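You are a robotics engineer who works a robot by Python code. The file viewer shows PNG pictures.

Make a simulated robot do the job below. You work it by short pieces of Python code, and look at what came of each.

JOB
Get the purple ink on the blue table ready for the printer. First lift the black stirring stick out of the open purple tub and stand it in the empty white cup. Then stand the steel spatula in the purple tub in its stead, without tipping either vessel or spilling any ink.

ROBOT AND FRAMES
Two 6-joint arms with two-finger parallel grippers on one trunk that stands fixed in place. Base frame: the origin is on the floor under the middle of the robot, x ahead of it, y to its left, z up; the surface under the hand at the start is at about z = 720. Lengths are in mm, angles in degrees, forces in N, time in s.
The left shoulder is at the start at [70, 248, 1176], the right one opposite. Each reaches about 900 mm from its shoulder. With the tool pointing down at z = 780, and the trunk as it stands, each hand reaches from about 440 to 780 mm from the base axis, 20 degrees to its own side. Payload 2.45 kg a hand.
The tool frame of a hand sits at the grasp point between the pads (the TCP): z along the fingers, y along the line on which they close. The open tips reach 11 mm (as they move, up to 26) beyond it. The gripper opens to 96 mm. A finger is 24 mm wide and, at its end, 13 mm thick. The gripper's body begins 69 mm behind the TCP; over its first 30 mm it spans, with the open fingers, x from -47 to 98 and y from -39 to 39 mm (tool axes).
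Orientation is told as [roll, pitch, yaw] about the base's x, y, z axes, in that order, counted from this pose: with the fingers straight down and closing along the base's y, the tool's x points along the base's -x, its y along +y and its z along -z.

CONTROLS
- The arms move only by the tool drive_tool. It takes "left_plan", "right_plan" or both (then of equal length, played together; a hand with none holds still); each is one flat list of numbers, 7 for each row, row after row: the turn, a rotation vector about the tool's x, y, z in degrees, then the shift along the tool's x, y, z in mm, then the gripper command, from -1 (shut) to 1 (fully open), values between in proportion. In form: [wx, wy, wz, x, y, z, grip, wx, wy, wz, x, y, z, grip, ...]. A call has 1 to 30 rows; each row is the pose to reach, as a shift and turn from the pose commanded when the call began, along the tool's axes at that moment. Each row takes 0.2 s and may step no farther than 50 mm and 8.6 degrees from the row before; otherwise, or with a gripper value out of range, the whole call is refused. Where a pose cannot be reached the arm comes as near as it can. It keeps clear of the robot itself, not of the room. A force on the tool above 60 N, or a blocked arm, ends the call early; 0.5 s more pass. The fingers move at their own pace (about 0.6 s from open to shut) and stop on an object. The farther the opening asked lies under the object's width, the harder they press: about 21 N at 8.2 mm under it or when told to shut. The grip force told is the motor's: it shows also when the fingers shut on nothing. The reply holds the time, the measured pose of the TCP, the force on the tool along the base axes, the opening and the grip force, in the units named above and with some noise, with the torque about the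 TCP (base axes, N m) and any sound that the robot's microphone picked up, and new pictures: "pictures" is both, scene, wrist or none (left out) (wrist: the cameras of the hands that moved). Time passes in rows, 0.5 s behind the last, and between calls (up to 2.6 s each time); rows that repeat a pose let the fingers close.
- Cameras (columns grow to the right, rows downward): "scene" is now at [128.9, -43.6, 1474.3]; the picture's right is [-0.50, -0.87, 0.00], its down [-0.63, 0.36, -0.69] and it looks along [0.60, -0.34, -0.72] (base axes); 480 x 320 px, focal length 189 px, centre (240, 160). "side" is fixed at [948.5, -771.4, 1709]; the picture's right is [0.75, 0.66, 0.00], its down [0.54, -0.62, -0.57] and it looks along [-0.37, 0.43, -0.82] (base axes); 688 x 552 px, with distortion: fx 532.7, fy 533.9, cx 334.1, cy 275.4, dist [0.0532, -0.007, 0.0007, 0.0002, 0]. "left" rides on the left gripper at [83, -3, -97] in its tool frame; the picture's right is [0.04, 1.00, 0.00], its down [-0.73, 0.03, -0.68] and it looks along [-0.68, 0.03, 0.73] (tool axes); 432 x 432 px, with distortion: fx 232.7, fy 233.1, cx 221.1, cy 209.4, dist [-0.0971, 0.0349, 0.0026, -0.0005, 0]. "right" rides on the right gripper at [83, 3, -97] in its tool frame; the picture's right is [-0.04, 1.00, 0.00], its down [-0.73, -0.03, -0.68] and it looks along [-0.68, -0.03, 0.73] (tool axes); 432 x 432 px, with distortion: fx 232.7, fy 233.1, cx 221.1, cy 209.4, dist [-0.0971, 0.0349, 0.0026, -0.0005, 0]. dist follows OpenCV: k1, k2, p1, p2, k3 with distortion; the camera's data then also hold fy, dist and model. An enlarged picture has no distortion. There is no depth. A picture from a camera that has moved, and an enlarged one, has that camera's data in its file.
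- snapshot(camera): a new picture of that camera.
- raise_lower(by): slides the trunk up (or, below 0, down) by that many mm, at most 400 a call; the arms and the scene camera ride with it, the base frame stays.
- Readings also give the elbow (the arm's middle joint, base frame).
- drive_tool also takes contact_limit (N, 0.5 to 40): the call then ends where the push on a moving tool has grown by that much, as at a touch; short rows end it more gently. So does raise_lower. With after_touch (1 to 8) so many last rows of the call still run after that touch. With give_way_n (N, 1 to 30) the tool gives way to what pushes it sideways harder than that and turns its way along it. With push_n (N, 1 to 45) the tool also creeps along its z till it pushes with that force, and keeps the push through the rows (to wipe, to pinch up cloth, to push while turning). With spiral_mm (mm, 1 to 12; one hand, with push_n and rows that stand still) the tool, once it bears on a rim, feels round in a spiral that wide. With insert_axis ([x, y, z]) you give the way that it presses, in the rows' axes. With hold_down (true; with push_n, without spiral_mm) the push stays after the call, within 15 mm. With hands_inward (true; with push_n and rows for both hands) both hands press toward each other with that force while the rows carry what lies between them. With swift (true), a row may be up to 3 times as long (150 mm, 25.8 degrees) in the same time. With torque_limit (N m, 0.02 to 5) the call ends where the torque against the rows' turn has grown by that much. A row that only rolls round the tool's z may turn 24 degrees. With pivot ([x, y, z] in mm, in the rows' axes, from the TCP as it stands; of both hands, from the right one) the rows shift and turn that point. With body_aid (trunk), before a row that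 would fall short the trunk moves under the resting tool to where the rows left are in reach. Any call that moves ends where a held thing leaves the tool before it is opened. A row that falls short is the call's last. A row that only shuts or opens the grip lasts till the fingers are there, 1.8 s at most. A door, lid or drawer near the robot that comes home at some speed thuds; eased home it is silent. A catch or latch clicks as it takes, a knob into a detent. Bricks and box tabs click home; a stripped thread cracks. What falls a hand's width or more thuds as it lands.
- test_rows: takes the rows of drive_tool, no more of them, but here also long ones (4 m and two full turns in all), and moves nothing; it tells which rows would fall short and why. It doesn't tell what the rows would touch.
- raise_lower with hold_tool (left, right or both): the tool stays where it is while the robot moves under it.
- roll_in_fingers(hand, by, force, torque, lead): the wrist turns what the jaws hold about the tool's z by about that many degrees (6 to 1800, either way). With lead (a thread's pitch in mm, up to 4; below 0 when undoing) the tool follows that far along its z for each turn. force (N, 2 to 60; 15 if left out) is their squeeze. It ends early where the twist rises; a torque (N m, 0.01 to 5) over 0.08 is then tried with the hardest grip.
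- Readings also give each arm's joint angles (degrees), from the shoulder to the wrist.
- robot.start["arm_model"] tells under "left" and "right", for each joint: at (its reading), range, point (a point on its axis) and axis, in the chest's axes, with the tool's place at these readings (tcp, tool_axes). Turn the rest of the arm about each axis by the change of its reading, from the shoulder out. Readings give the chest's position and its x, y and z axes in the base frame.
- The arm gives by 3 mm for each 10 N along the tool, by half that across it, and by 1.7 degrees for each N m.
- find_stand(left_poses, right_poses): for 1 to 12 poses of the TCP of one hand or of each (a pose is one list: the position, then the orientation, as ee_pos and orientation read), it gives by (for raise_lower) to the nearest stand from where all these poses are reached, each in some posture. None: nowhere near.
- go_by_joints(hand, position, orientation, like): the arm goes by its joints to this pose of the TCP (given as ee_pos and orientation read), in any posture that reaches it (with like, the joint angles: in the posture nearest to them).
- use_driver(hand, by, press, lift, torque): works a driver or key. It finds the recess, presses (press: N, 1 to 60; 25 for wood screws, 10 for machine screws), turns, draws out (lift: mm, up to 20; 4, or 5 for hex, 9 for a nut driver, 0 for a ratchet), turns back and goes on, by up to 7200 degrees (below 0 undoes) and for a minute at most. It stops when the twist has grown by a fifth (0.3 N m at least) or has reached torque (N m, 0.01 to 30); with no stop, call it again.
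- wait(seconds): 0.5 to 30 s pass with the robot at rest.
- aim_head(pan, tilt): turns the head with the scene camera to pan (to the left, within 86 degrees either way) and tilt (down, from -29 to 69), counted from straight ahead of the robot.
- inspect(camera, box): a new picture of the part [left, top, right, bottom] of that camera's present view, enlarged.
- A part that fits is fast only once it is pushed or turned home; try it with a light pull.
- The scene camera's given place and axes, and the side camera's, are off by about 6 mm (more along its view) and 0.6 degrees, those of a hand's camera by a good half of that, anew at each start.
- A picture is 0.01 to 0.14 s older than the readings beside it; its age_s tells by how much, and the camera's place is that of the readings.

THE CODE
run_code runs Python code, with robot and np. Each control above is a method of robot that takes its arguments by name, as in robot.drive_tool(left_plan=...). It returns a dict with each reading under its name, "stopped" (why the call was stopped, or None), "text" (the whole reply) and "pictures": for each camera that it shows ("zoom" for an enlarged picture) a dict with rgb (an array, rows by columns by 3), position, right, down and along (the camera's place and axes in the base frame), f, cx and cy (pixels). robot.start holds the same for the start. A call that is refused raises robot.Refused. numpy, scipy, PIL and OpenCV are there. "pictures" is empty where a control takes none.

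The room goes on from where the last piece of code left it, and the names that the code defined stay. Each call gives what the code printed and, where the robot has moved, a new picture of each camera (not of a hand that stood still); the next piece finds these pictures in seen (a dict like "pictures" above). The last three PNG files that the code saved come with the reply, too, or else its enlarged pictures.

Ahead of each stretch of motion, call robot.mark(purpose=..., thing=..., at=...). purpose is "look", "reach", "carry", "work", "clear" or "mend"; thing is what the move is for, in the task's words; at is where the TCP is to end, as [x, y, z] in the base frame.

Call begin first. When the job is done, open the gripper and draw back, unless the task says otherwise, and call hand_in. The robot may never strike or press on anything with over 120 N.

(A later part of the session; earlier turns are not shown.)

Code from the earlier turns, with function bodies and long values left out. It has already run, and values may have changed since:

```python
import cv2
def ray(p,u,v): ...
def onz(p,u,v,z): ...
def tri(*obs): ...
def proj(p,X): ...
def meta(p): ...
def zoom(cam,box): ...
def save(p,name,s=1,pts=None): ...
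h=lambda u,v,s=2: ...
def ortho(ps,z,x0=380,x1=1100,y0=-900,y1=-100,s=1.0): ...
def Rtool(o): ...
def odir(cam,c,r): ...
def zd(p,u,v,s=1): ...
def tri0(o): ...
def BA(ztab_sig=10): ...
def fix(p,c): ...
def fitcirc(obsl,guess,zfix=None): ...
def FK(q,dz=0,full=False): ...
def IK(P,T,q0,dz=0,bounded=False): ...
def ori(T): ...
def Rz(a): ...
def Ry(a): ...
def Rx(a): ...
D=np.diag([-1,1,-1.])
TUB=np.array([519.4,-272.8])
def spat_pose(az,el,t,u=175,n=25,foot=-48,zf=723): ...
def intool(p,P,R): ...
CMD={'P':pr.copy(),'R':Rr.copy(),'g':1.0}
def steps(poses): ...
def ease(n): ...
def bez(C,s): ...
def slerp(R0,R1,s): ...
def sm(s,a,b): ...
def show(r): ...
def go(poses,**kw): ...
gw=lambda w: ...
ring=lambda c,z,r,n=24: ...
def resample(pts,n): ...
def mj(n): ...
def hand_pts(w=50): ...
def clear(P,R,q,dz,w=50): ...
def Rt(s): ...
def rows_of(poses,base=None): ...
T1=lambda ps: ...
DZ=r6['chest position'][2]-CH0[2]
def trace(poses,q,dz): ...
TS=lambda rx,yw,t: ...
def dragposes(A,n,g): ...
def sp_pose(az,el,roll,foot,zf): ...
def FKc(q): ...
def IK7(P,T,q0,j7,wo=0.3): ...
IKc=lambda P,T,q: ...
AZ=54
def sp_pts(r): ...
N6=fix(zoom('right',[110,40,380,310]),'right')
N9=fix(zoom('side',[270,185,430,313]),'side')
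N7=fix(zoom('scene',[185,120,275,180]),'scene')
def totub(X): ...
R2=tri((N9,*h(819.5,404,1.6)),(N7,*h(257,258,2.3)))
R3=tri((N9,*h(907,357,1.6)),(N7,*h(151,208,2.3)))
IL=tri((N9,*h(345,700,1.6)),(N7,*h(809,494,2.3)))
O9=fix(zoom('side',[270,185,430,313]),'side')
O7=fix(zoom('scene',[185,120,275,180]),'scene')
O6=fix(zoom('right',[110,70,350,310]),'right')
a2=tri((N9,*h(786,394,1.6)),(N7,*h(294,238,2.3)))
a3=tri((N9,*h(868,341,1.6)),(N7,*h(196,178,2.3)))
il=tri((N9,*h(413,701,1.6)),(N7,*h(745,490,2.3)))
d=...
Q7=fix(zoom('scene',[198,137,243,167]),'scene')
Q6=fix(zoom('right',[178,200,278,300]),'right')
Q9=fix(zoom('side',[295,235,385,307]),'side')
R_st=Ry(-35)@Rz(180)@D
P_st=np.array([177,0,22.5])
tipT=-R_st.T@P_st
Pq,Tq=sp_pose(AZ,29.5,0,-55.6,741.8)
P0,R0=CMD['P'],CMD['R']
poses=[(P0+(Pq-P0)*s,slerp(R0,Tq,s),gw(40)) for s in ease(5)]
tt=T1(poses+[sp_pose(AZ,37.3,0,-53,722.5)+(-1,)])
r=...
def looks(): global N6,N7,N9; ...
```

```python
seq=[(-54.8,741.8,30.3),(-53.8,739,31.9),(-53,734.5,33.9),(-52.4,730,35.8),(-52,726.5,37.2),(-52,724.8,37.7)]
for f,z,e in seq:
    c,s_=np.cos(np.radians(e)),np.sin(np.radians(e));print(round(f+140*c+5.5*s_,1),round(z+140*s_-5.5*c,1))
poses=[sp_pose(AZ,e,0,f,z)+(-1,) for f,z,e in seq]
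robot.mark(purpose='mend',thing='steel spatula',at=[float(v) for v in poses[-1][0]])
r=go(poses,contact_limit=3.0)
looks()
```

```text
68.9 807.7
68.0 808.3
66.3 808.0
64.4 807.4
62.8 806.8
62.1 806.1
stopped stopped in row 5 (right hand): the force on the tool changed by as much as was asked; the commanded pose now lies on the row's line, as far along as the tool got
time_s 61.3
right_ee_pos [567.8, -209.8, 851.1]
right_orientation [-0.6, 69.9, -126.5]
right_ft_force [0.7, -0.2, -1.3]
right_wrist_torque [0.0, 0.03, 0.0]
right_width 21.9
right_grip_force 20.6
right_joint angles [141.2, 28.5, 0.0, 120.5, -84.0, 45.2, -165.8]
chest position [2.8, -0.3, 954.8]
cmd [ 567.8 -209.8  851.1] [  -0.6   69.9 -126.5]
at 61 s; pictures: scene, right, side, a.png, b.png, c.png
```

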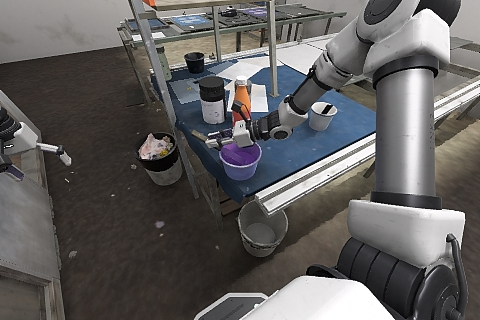

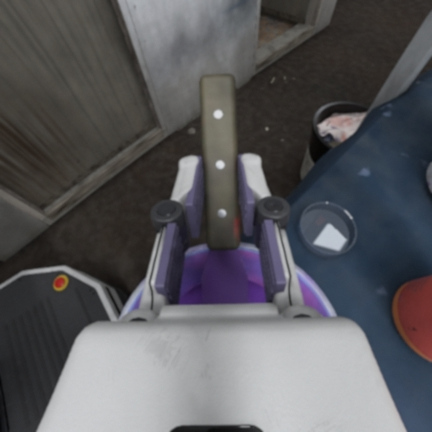

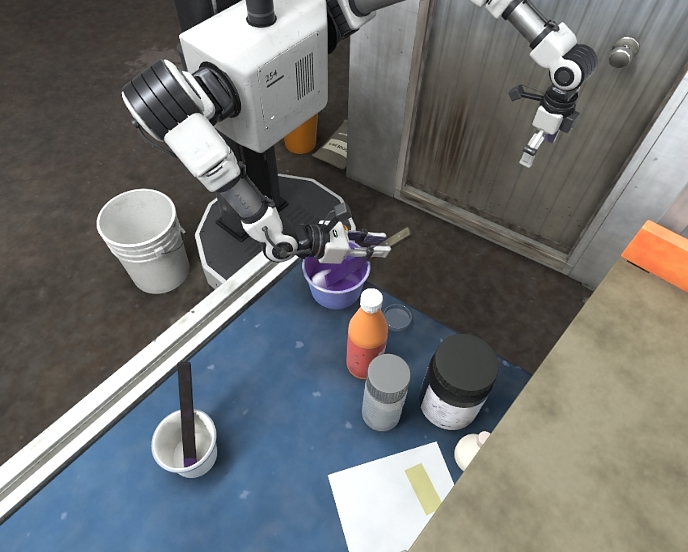

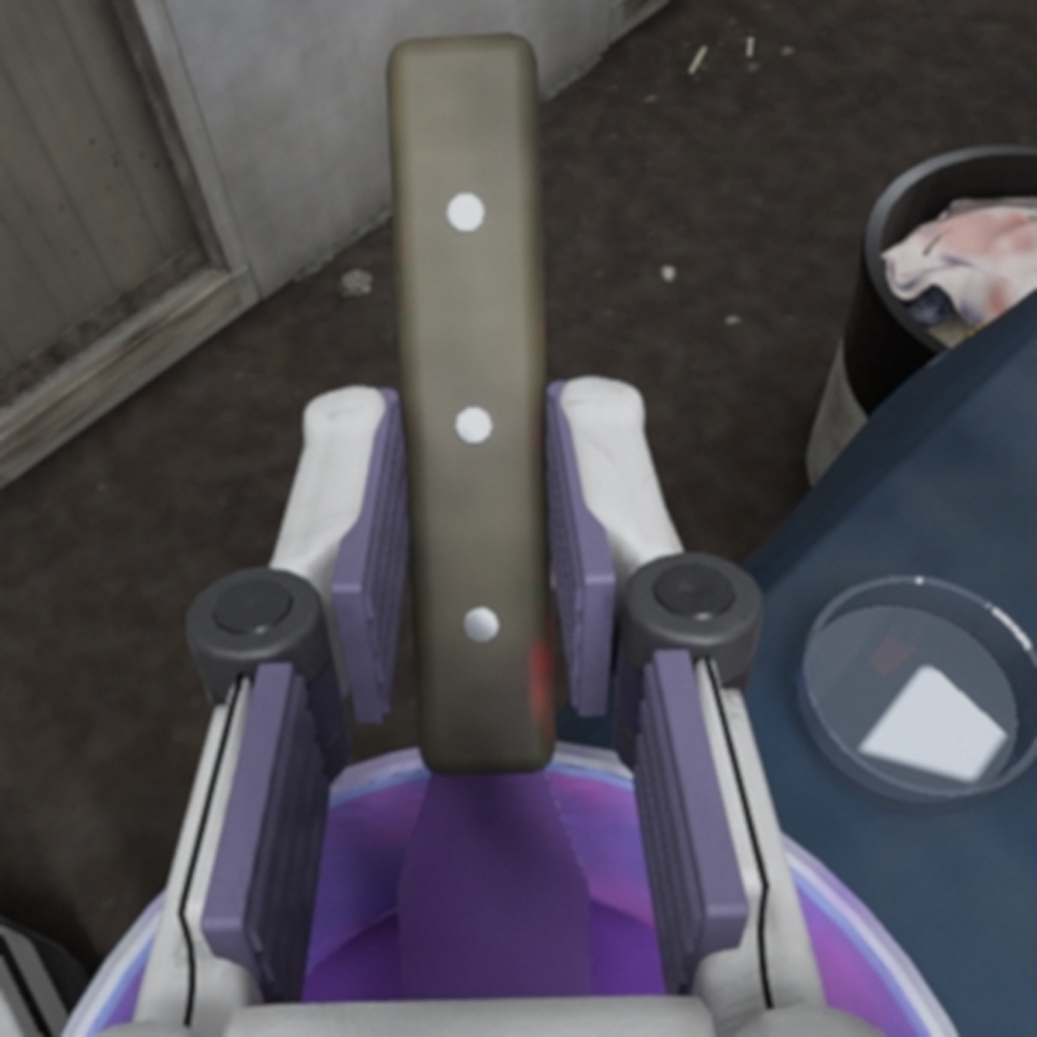

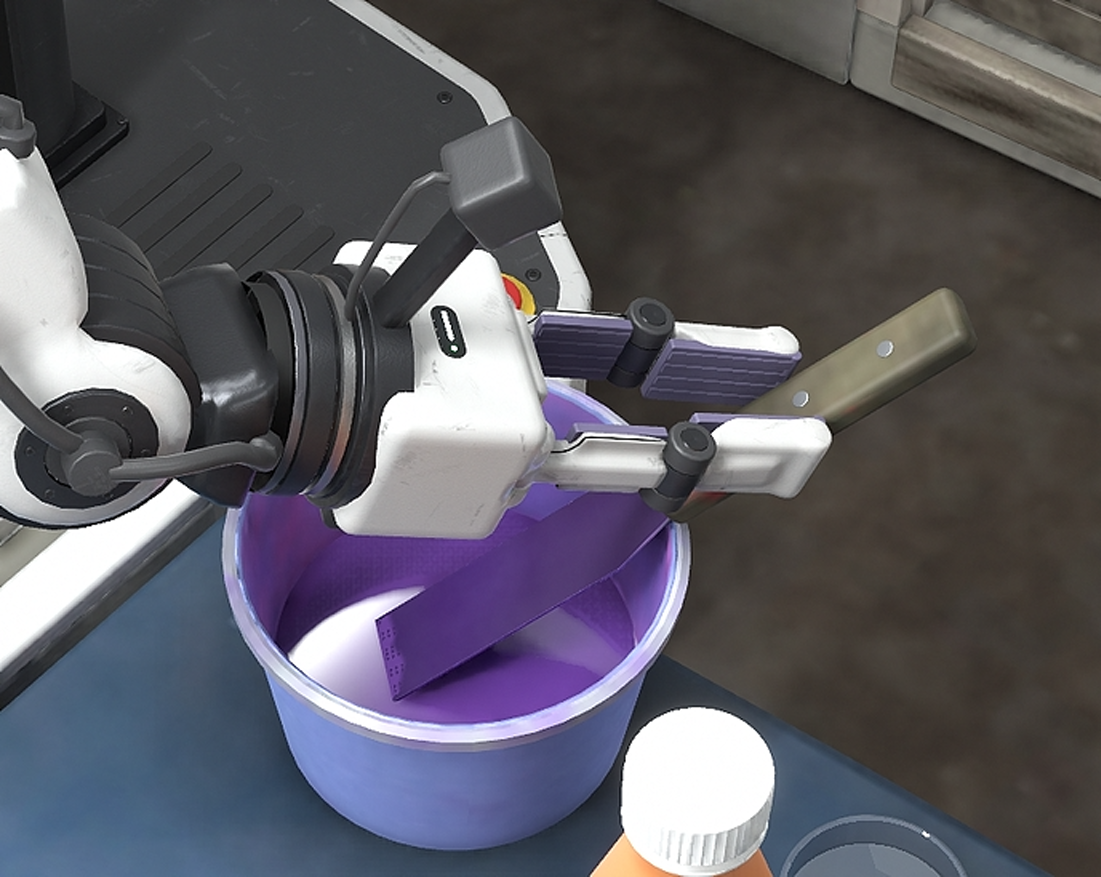

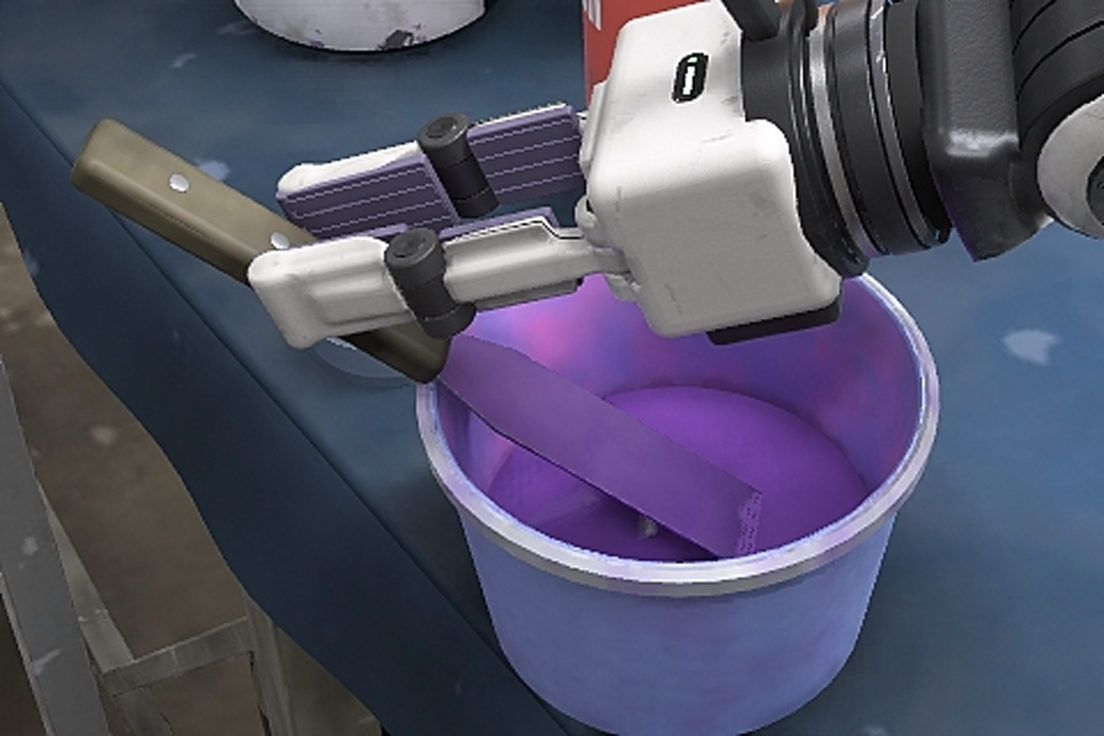

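```python
def meas(s2,c2,s3,c3,si,ci):
    a=tri((N9,*h(*s2,1.6)),(N7,*h(*c2,2.3)));b=tri((N9,*h(*s3,1.6)),(N7,*h(*c3,2.3)));i=tri((N9,*h(*si,1.6)),(N7,*h(*ci,2.3)))
    m=(totub(a[0])+totub(b[0]))/2;I=totub(i[0]);d=m-I;e=np.arctan2(d[2],d[0])-np.arcsin(5.2/np.hypot(d[0],d[2]))
    u=np.array([np.cos(e),0,np.sin(e)]);n=np.array([-np.sin(e),0,np.cos(e)]);tp_=m-210*u-5.8*n
    print('e',np.degrees(e),'ink',I,'tip',tp_,'corner',tp_+140*u-5.5*n,a[1],b[1],i[1]);return tp_,np.degrees(e)
tpn,en=meas((800.5,398),(280,241),(885,348),(178.5,182),(395,700),(761,493))
def tubshift():
    def sh(A,B,box):
        x0,y0,x1,y1=box;g=lambda p:cv2.cvtColor(np.ascontiguousarray(p['rgb'][y0:y1,x0:x1]),cv2.COLOR_RGB2GRAY).astype(np.float32)
        w=np.eye(2,3,dtype=np.float32);_,w=cv2.findTransformECC(g(A),g(B),w,cv2.MOTION_TRANSLATION);return w[:,2]
    for box,z in(((142,365,175,415),805),((380,380,432,445),805),((190,490,370,535),720)):
        d=sh(O9,N9,box);u,v=(box[0]+box[2])/2,(box[1]+box[3])/2
        print('tub shift',Rz(-AZ)@(onz(N9,u+d[0],v+d[1],z)-onz(N9,u,v,z)))
tubshift()
Q7=fix(zoom('scene',[198,137,243,167]),'scene');save(Q7,'a.png',2.3)
Q6=fix(zoom('right',[178,200,278,300]),'right');save(Q6,'b.png',2.4)
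Q9=fix(zoom('side',[340,235,400,283]),'side');save(Q9,'c.png',1.6)
```

```text
e 35.626824929024494 ink [-23.76 -14.82 749.23] tip [-50.17   0.53 729.56] corner [ 66.83   0.53 806.64] [0.1, 0.1] [0.2, 0.2] [0.1, 0.1]
tub shift [-0.56 -0.36  0.  ]
tub shift [-0.69  0.14  0.  ]
tub shift [-0.91 -0.04  0.  ]
at 61 s; pictures: a.png, b.png, c.png
```

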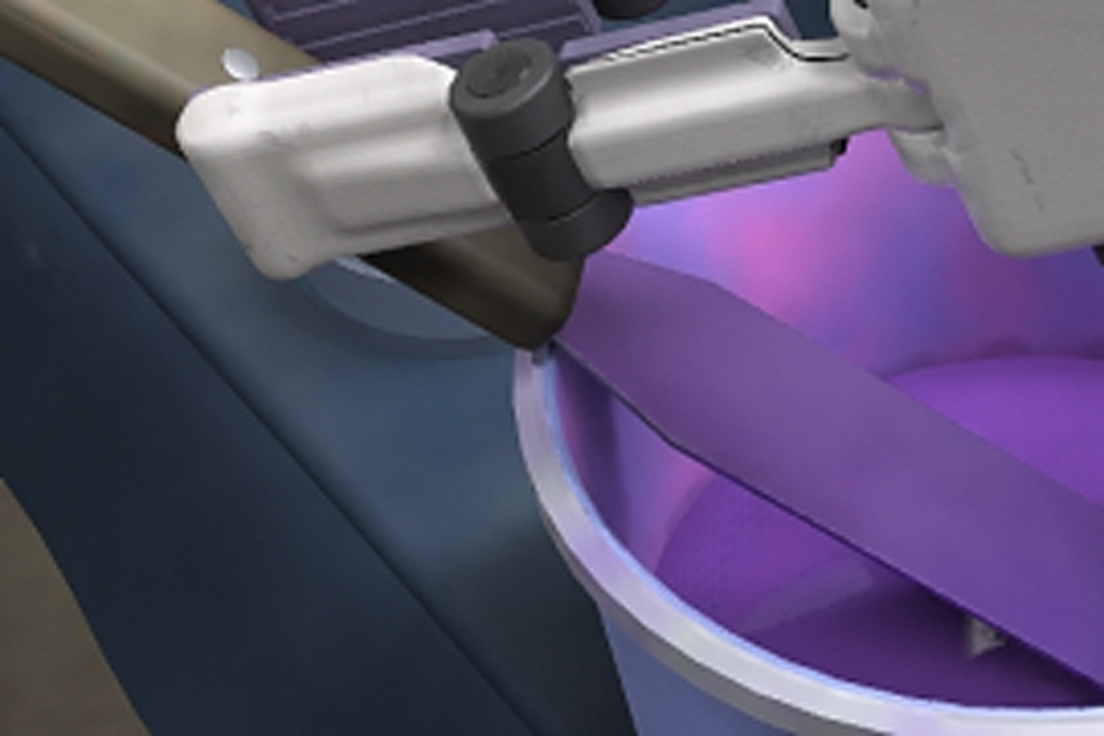

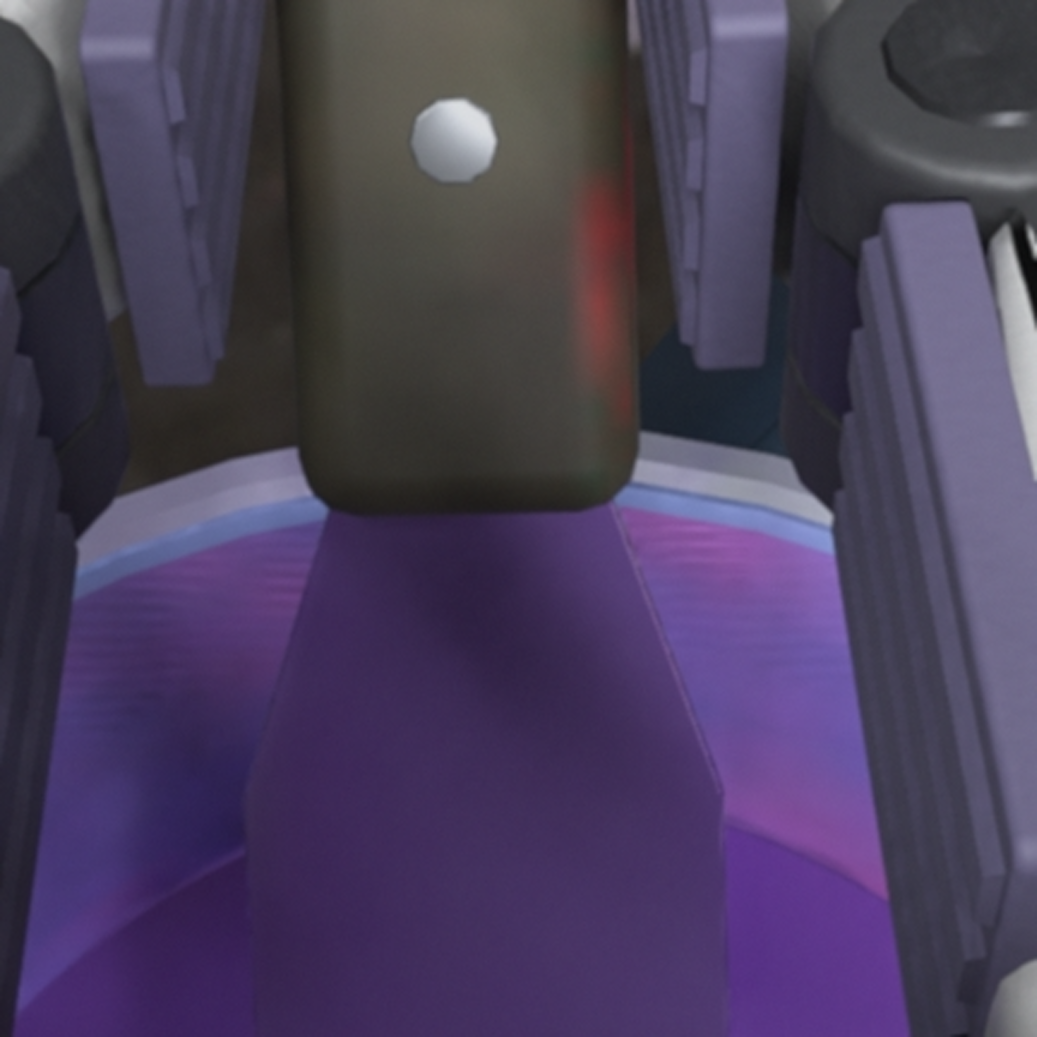

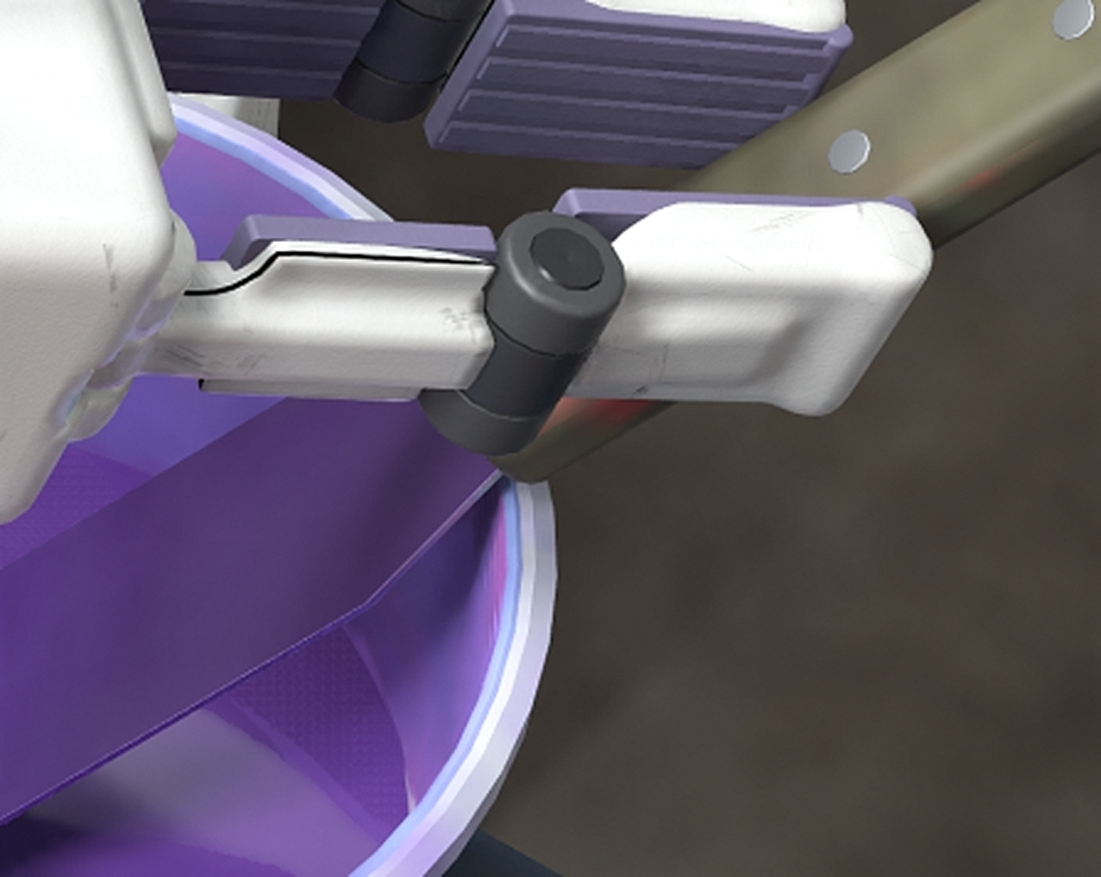

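```python
def rebase(tp_,e):
    global R_st,P_st,tipT
    Rs=Rz(AZ)@Ry(-e);tip=np.r_[TUB,tp_[2]]+Rz(AZ)@[tp_[0],0,0]
    R_st=Rs.T@CMD['R'];P_st=Rs.T@(CMD['P']-tip);tipT=-R_st.T@P_st
rebase(tpn,en)
seq=[(-50.2,730.3,36.5),(-50.4,728,37.8),(-50.9,725.7,38.8),(-51.4,724,39.2),(-51.7,722.8,39.2)]
for f,z,e in seq:
    c,s_=np.cos(np.radians(e)),np.sin(np.radians(e));print(round(f+140*c+5.5*s_,1),round(z+140*s_-5.5*c,1))
poses=[sp_pose(AZ,e,0,f,z)+(-1,) for f,z,e in seq]
tt=T1(poses);print(tt);trace(poses[-1:],r['right_joint angles'],DZ)
if tt.startswith('every'):
    r=go(poses,contact_limit=3.0)
    looks()
```

```text
65.6 809.2
63.6 809.5
61.7 809.1
60.6 808.2
60.3 807.0
every row is in reach
[ 562.3 -217.4  852.2] [ 141.   32.  121.  -85.   47. -168.] 0.0 ('tub', 24)
stopped None
time_s 62.8
right_ee_pos [561.3, -215.4, 852.8]
right_orientation [0.0, 74.3, -125.8]
right_ft_force [0.5, 0.4, 0.7]
right_wrist_torque [-0.14, 0.09, 0.0]
right_width 21.9
right_grip_force 20.5
right_joint angles [140.2, 32.2, 0.0, 121.3, -84.2, 48.3, -169.5]
chest position [2.7, -0.1, 954.9]
cmd [ 562.3  -217.37  852.18] [  -0.71   73.47 -126.6 ]
at 63 s; pictures: scene, right, side, a.png, b.png, c.png
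```

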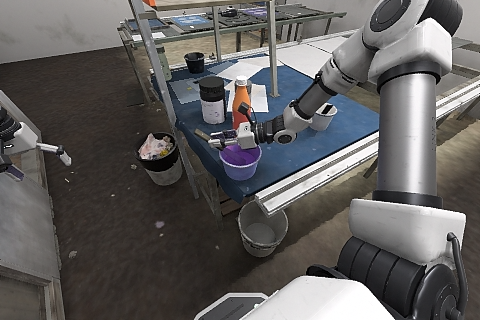

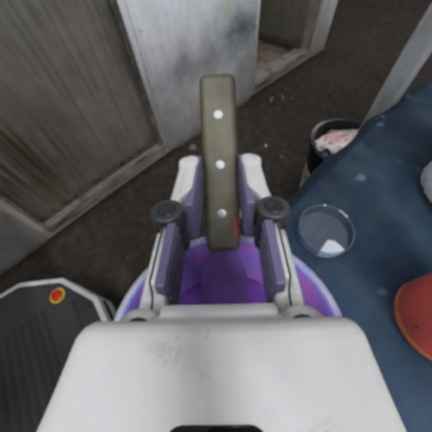

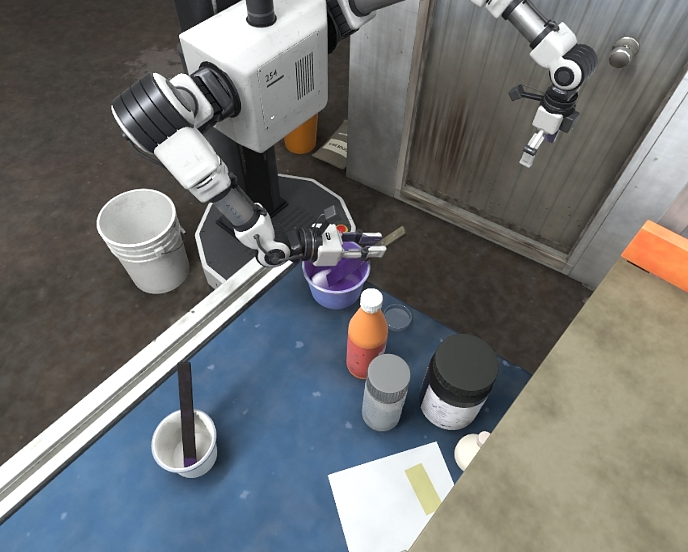

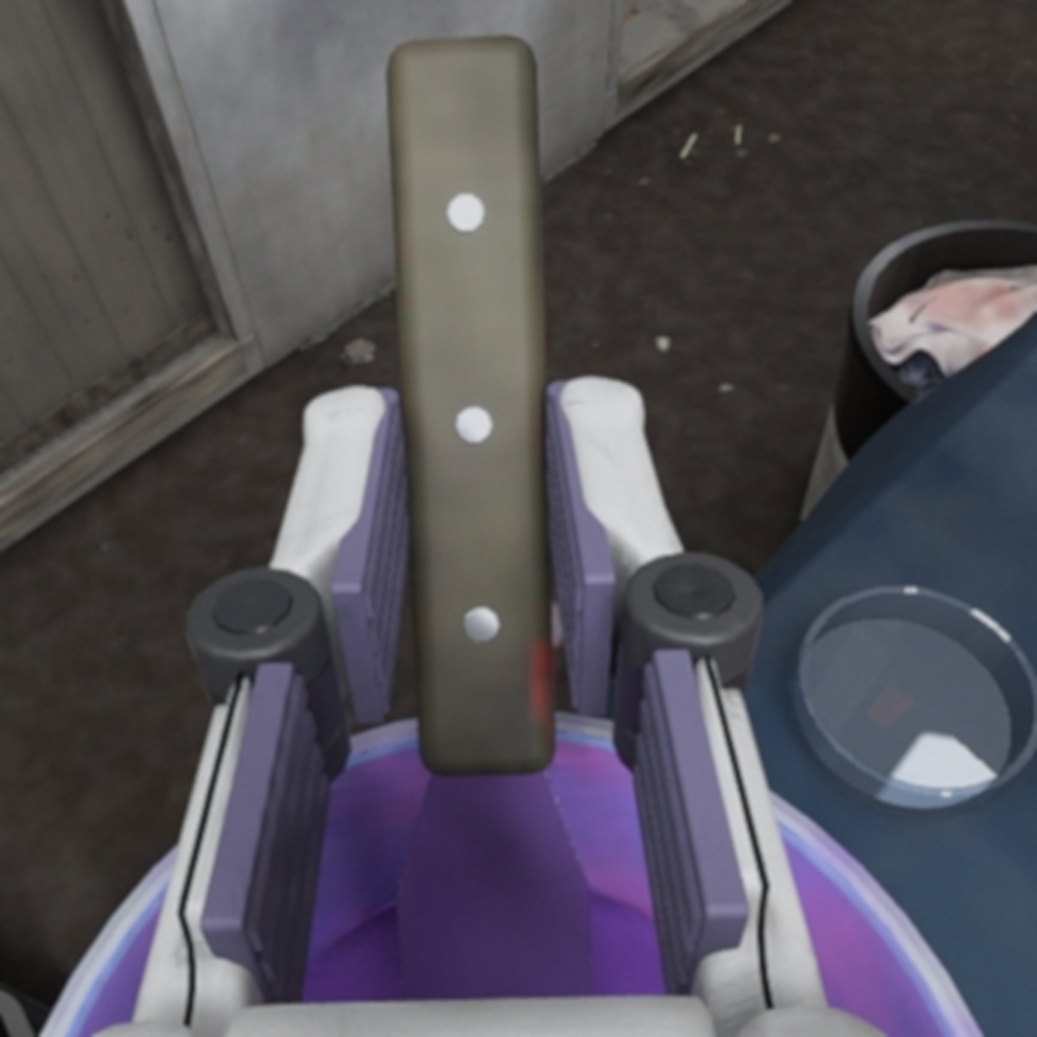

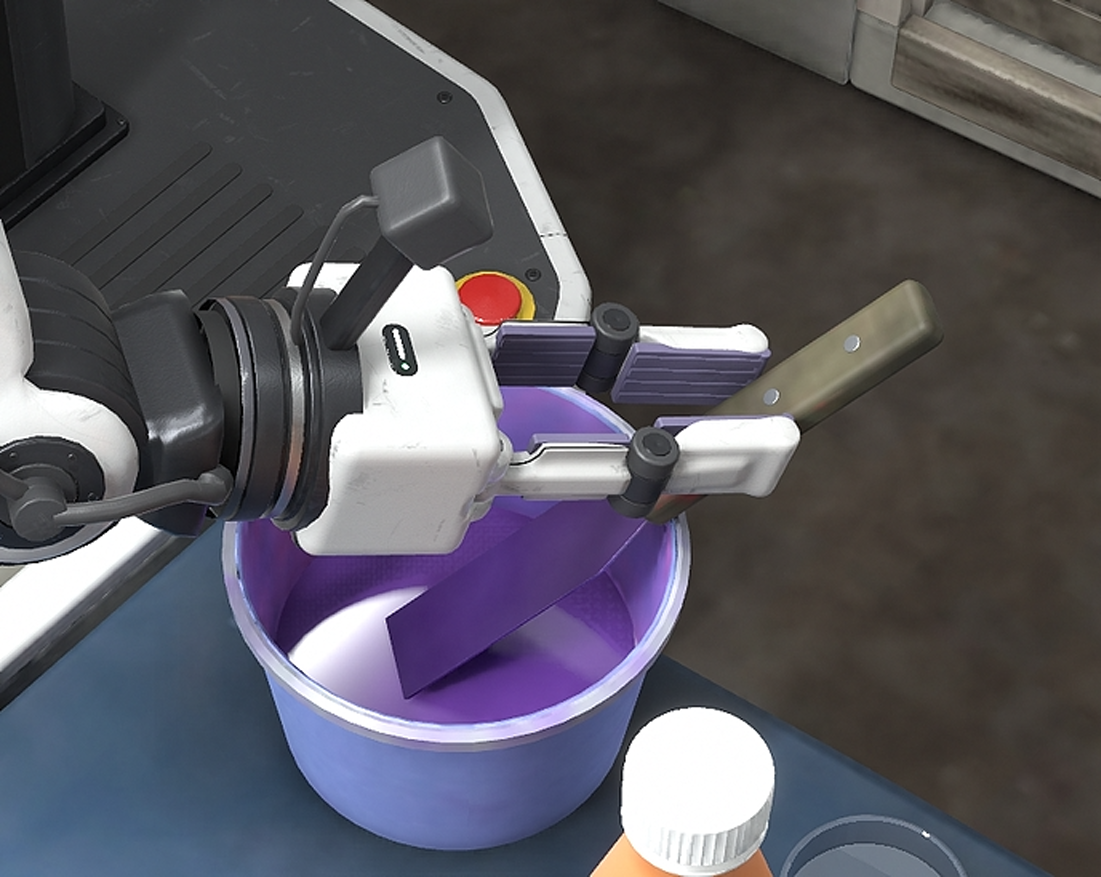

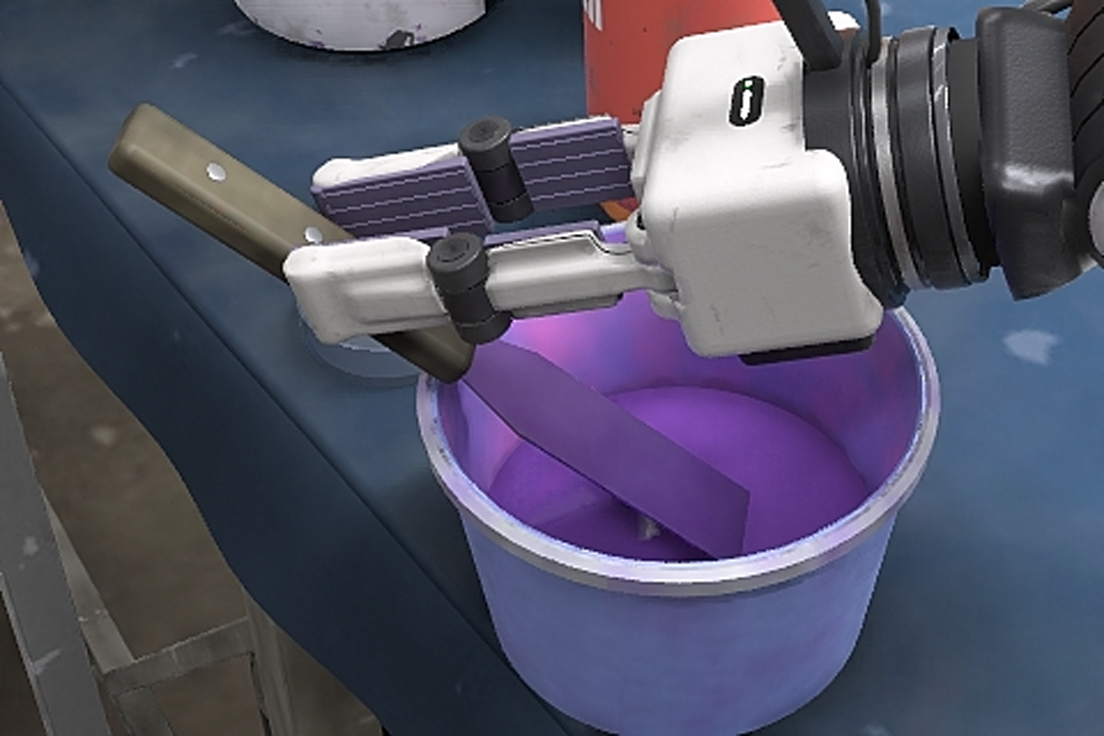

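```python
tpn,en=meas((771,395.5),(314,236),(851.5,343),(216.5,172),(406,698),(750,492))
tubshift()
Q7=fix(zoom('scene',[198,137,243,167]),'scene');save(Q7,'a.png',2.3)
Q6=fix(zoom('right',[178,200,278,300]),'right');save(Q6,'b.png',2.4)
Q9=fix(zoom('side',[340,235,400,283]),'side');save(Q9,'c.png',1.6)
```

```text
e 39.326600099542006 ink [-20.25 -14.83 749.21] tip [-51.52   1.09 722.82] corner [ 60.26   1.09 807.29] [0.0, 0.0] [0.2, 0.2] [0.2, 0.2]
tub shift [-0.65 -0.33  0.  ]
tub shift [-0.73  0.12  0.  ]
tub shift [-0.92 -0.05  0.  ]
at 63 s; pictures: a.png, b.png, c.png
```

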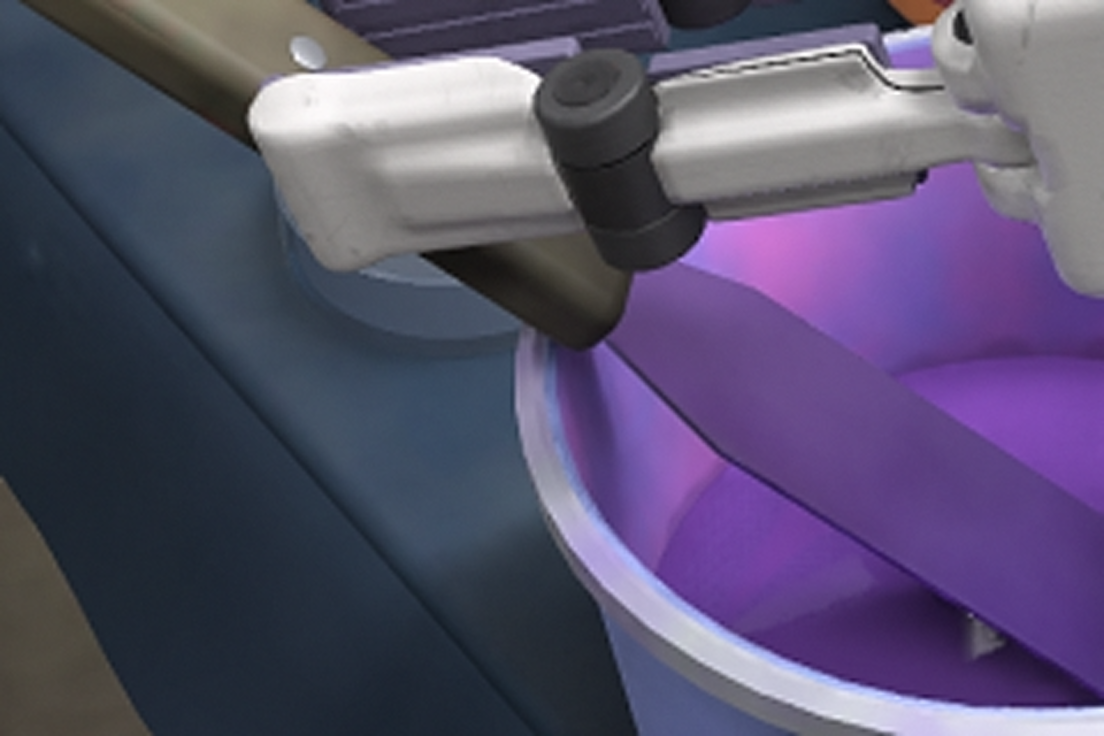

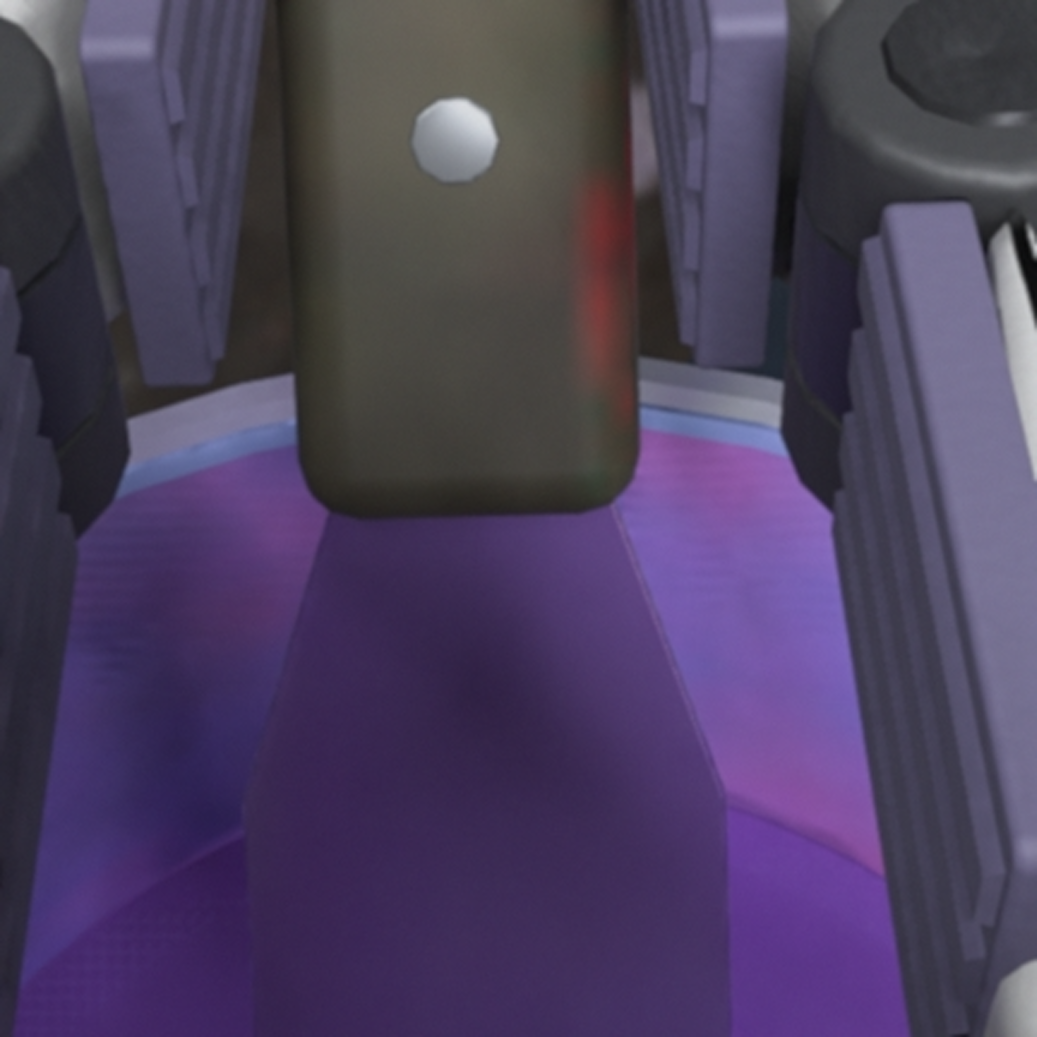

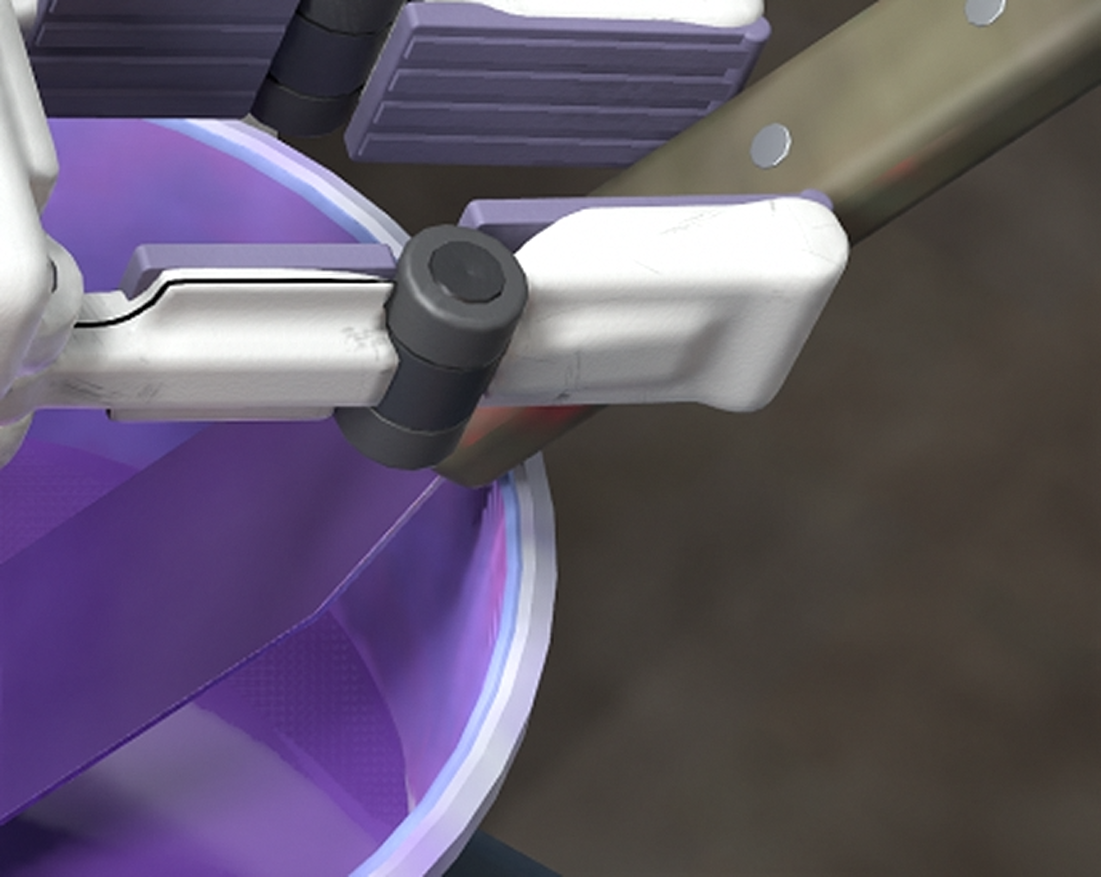

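```python
rebase(tpn,en)
poses=[sp_pose(AZ,e,0,f,z)+(-1,) for f,z,e in[(-52.0,722.9,39.0),(-52.4,723,38.6),(-52.5,723,38.2),(-52.5,723,38.2),(-52.5,723,38.2)]]
r=go(poses,contact_limit=4.0)
looks();tubshift()
```

```text
stopped None
time_s 63.9
right_ee_pos [563.7, -214.1, 852.0]
right_orientation [-0.4, 73.3, -126.3]
right_ft_force [-0.8, -0.4, 1.1]
right_wrist_torque [-0.08, 0.07, -0.08]
right_width 21.9
right_grip_force 20.6
right_joint angles [140.3, 31.3, 0.0, 121.1, -84.1, 47.6, -168.7]
chest position [2.5, -0.2, 954.9]
left_mean force: [0.04, 0.28, 0.22]
right_mean force: [-0.64, -0.63, 0.61]
cmd [ 563.21 -216.12  849.95] [  -0.67   72.35 -126.57]
tub shift [-0.53 -0.62  0.  ]
tub shift [-0.68  0.11  0.  ]
tub shift [-0.91 -0.05  0.  ]
at 64 s; pictures: scene, side, a.png, b.png, c.png
```

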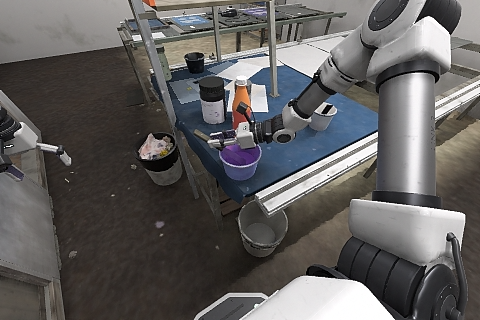

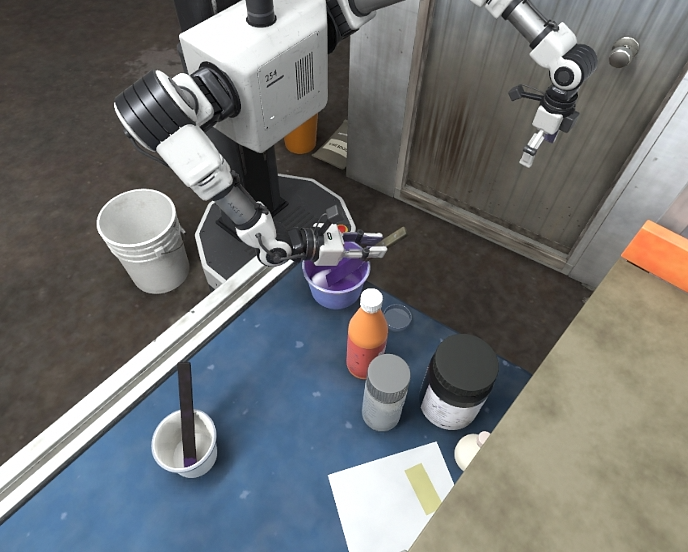

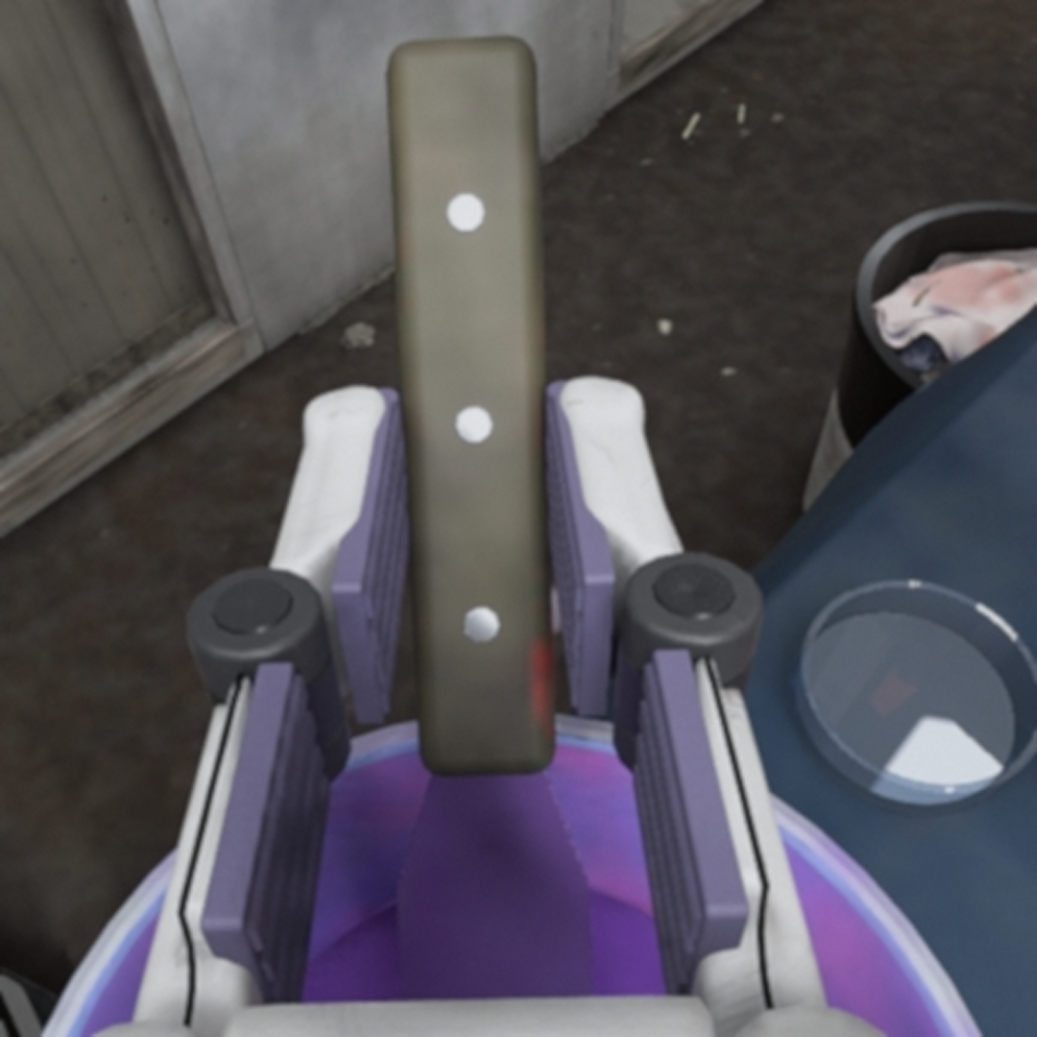

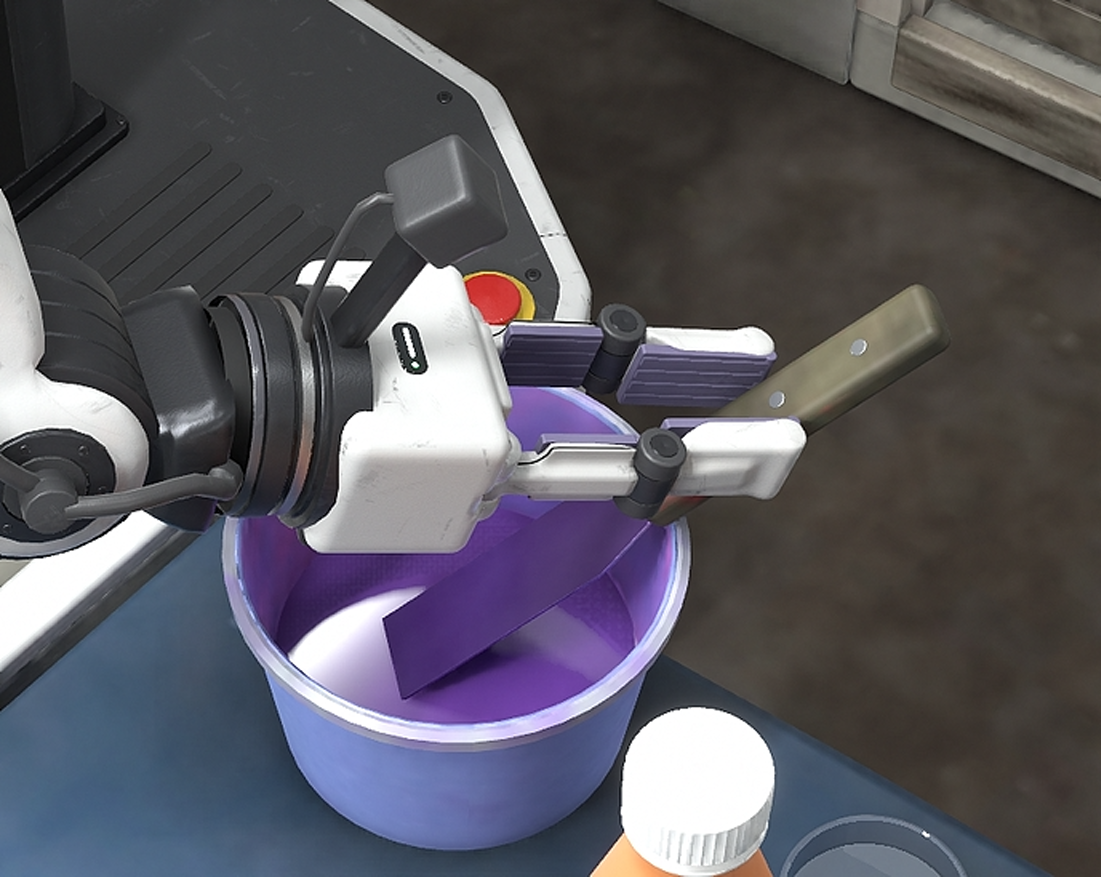

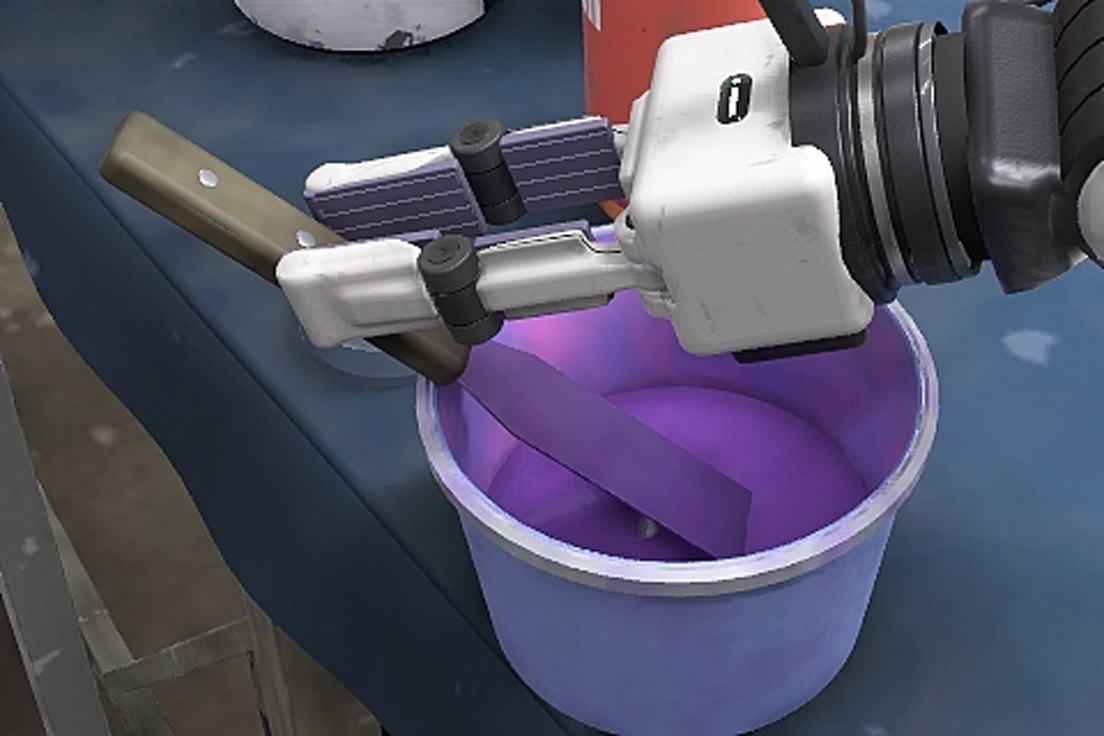

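```python
tpn,en=meas((776.5,399),(306,239),(858,347),(207.5,177.5),(404,698),(752,492))
P0,R0=CMD['P'],CMD['R']
Pup=P0+Rz(AZ)@[-35,0,125]
robot.mark(purpose='clear',thing='steel spatula',at=[float(v) for v in Pup])
r=go([(P0,R0,gw(w)) for w in(19,23,27,34,42)])
looks()
```

```text
e 38.19353968133554 ink [-21.   -14.79 749.36] tip [-52.12   0.79 724.11] corner [ 61.31   0.79 806.36] [0.2, 0.2] [0.4, 0.4] [0.3, 0.3]
stopped None
time_s 65.7
right_ee_pos [562.7, -214.2, 850.7]
right_orientation [-1.3, 73.3, -127.2]
right_ft_force [0.0, 0.2, 0.0]
right_wrist_torque [0.03, 0.0, 0.02]
right_width 41.8
right_grip_force 0.0
right_joint angles [140.2, 31.4, 0.0, 121.1, -84.2, 47.7, -168.5]
chest position [2.7, -0.2, 954.9]
left_mean force: [0.04, 0.01, 0.0]
right_mean force: [-0.03, -0.19, 0.29]
cmd [ 563.21 -216.12  849.95] [  -0.67   72.35 -126.57]
at 66 s; pictures: scene, right, side, a.png, b.png, c.png
```

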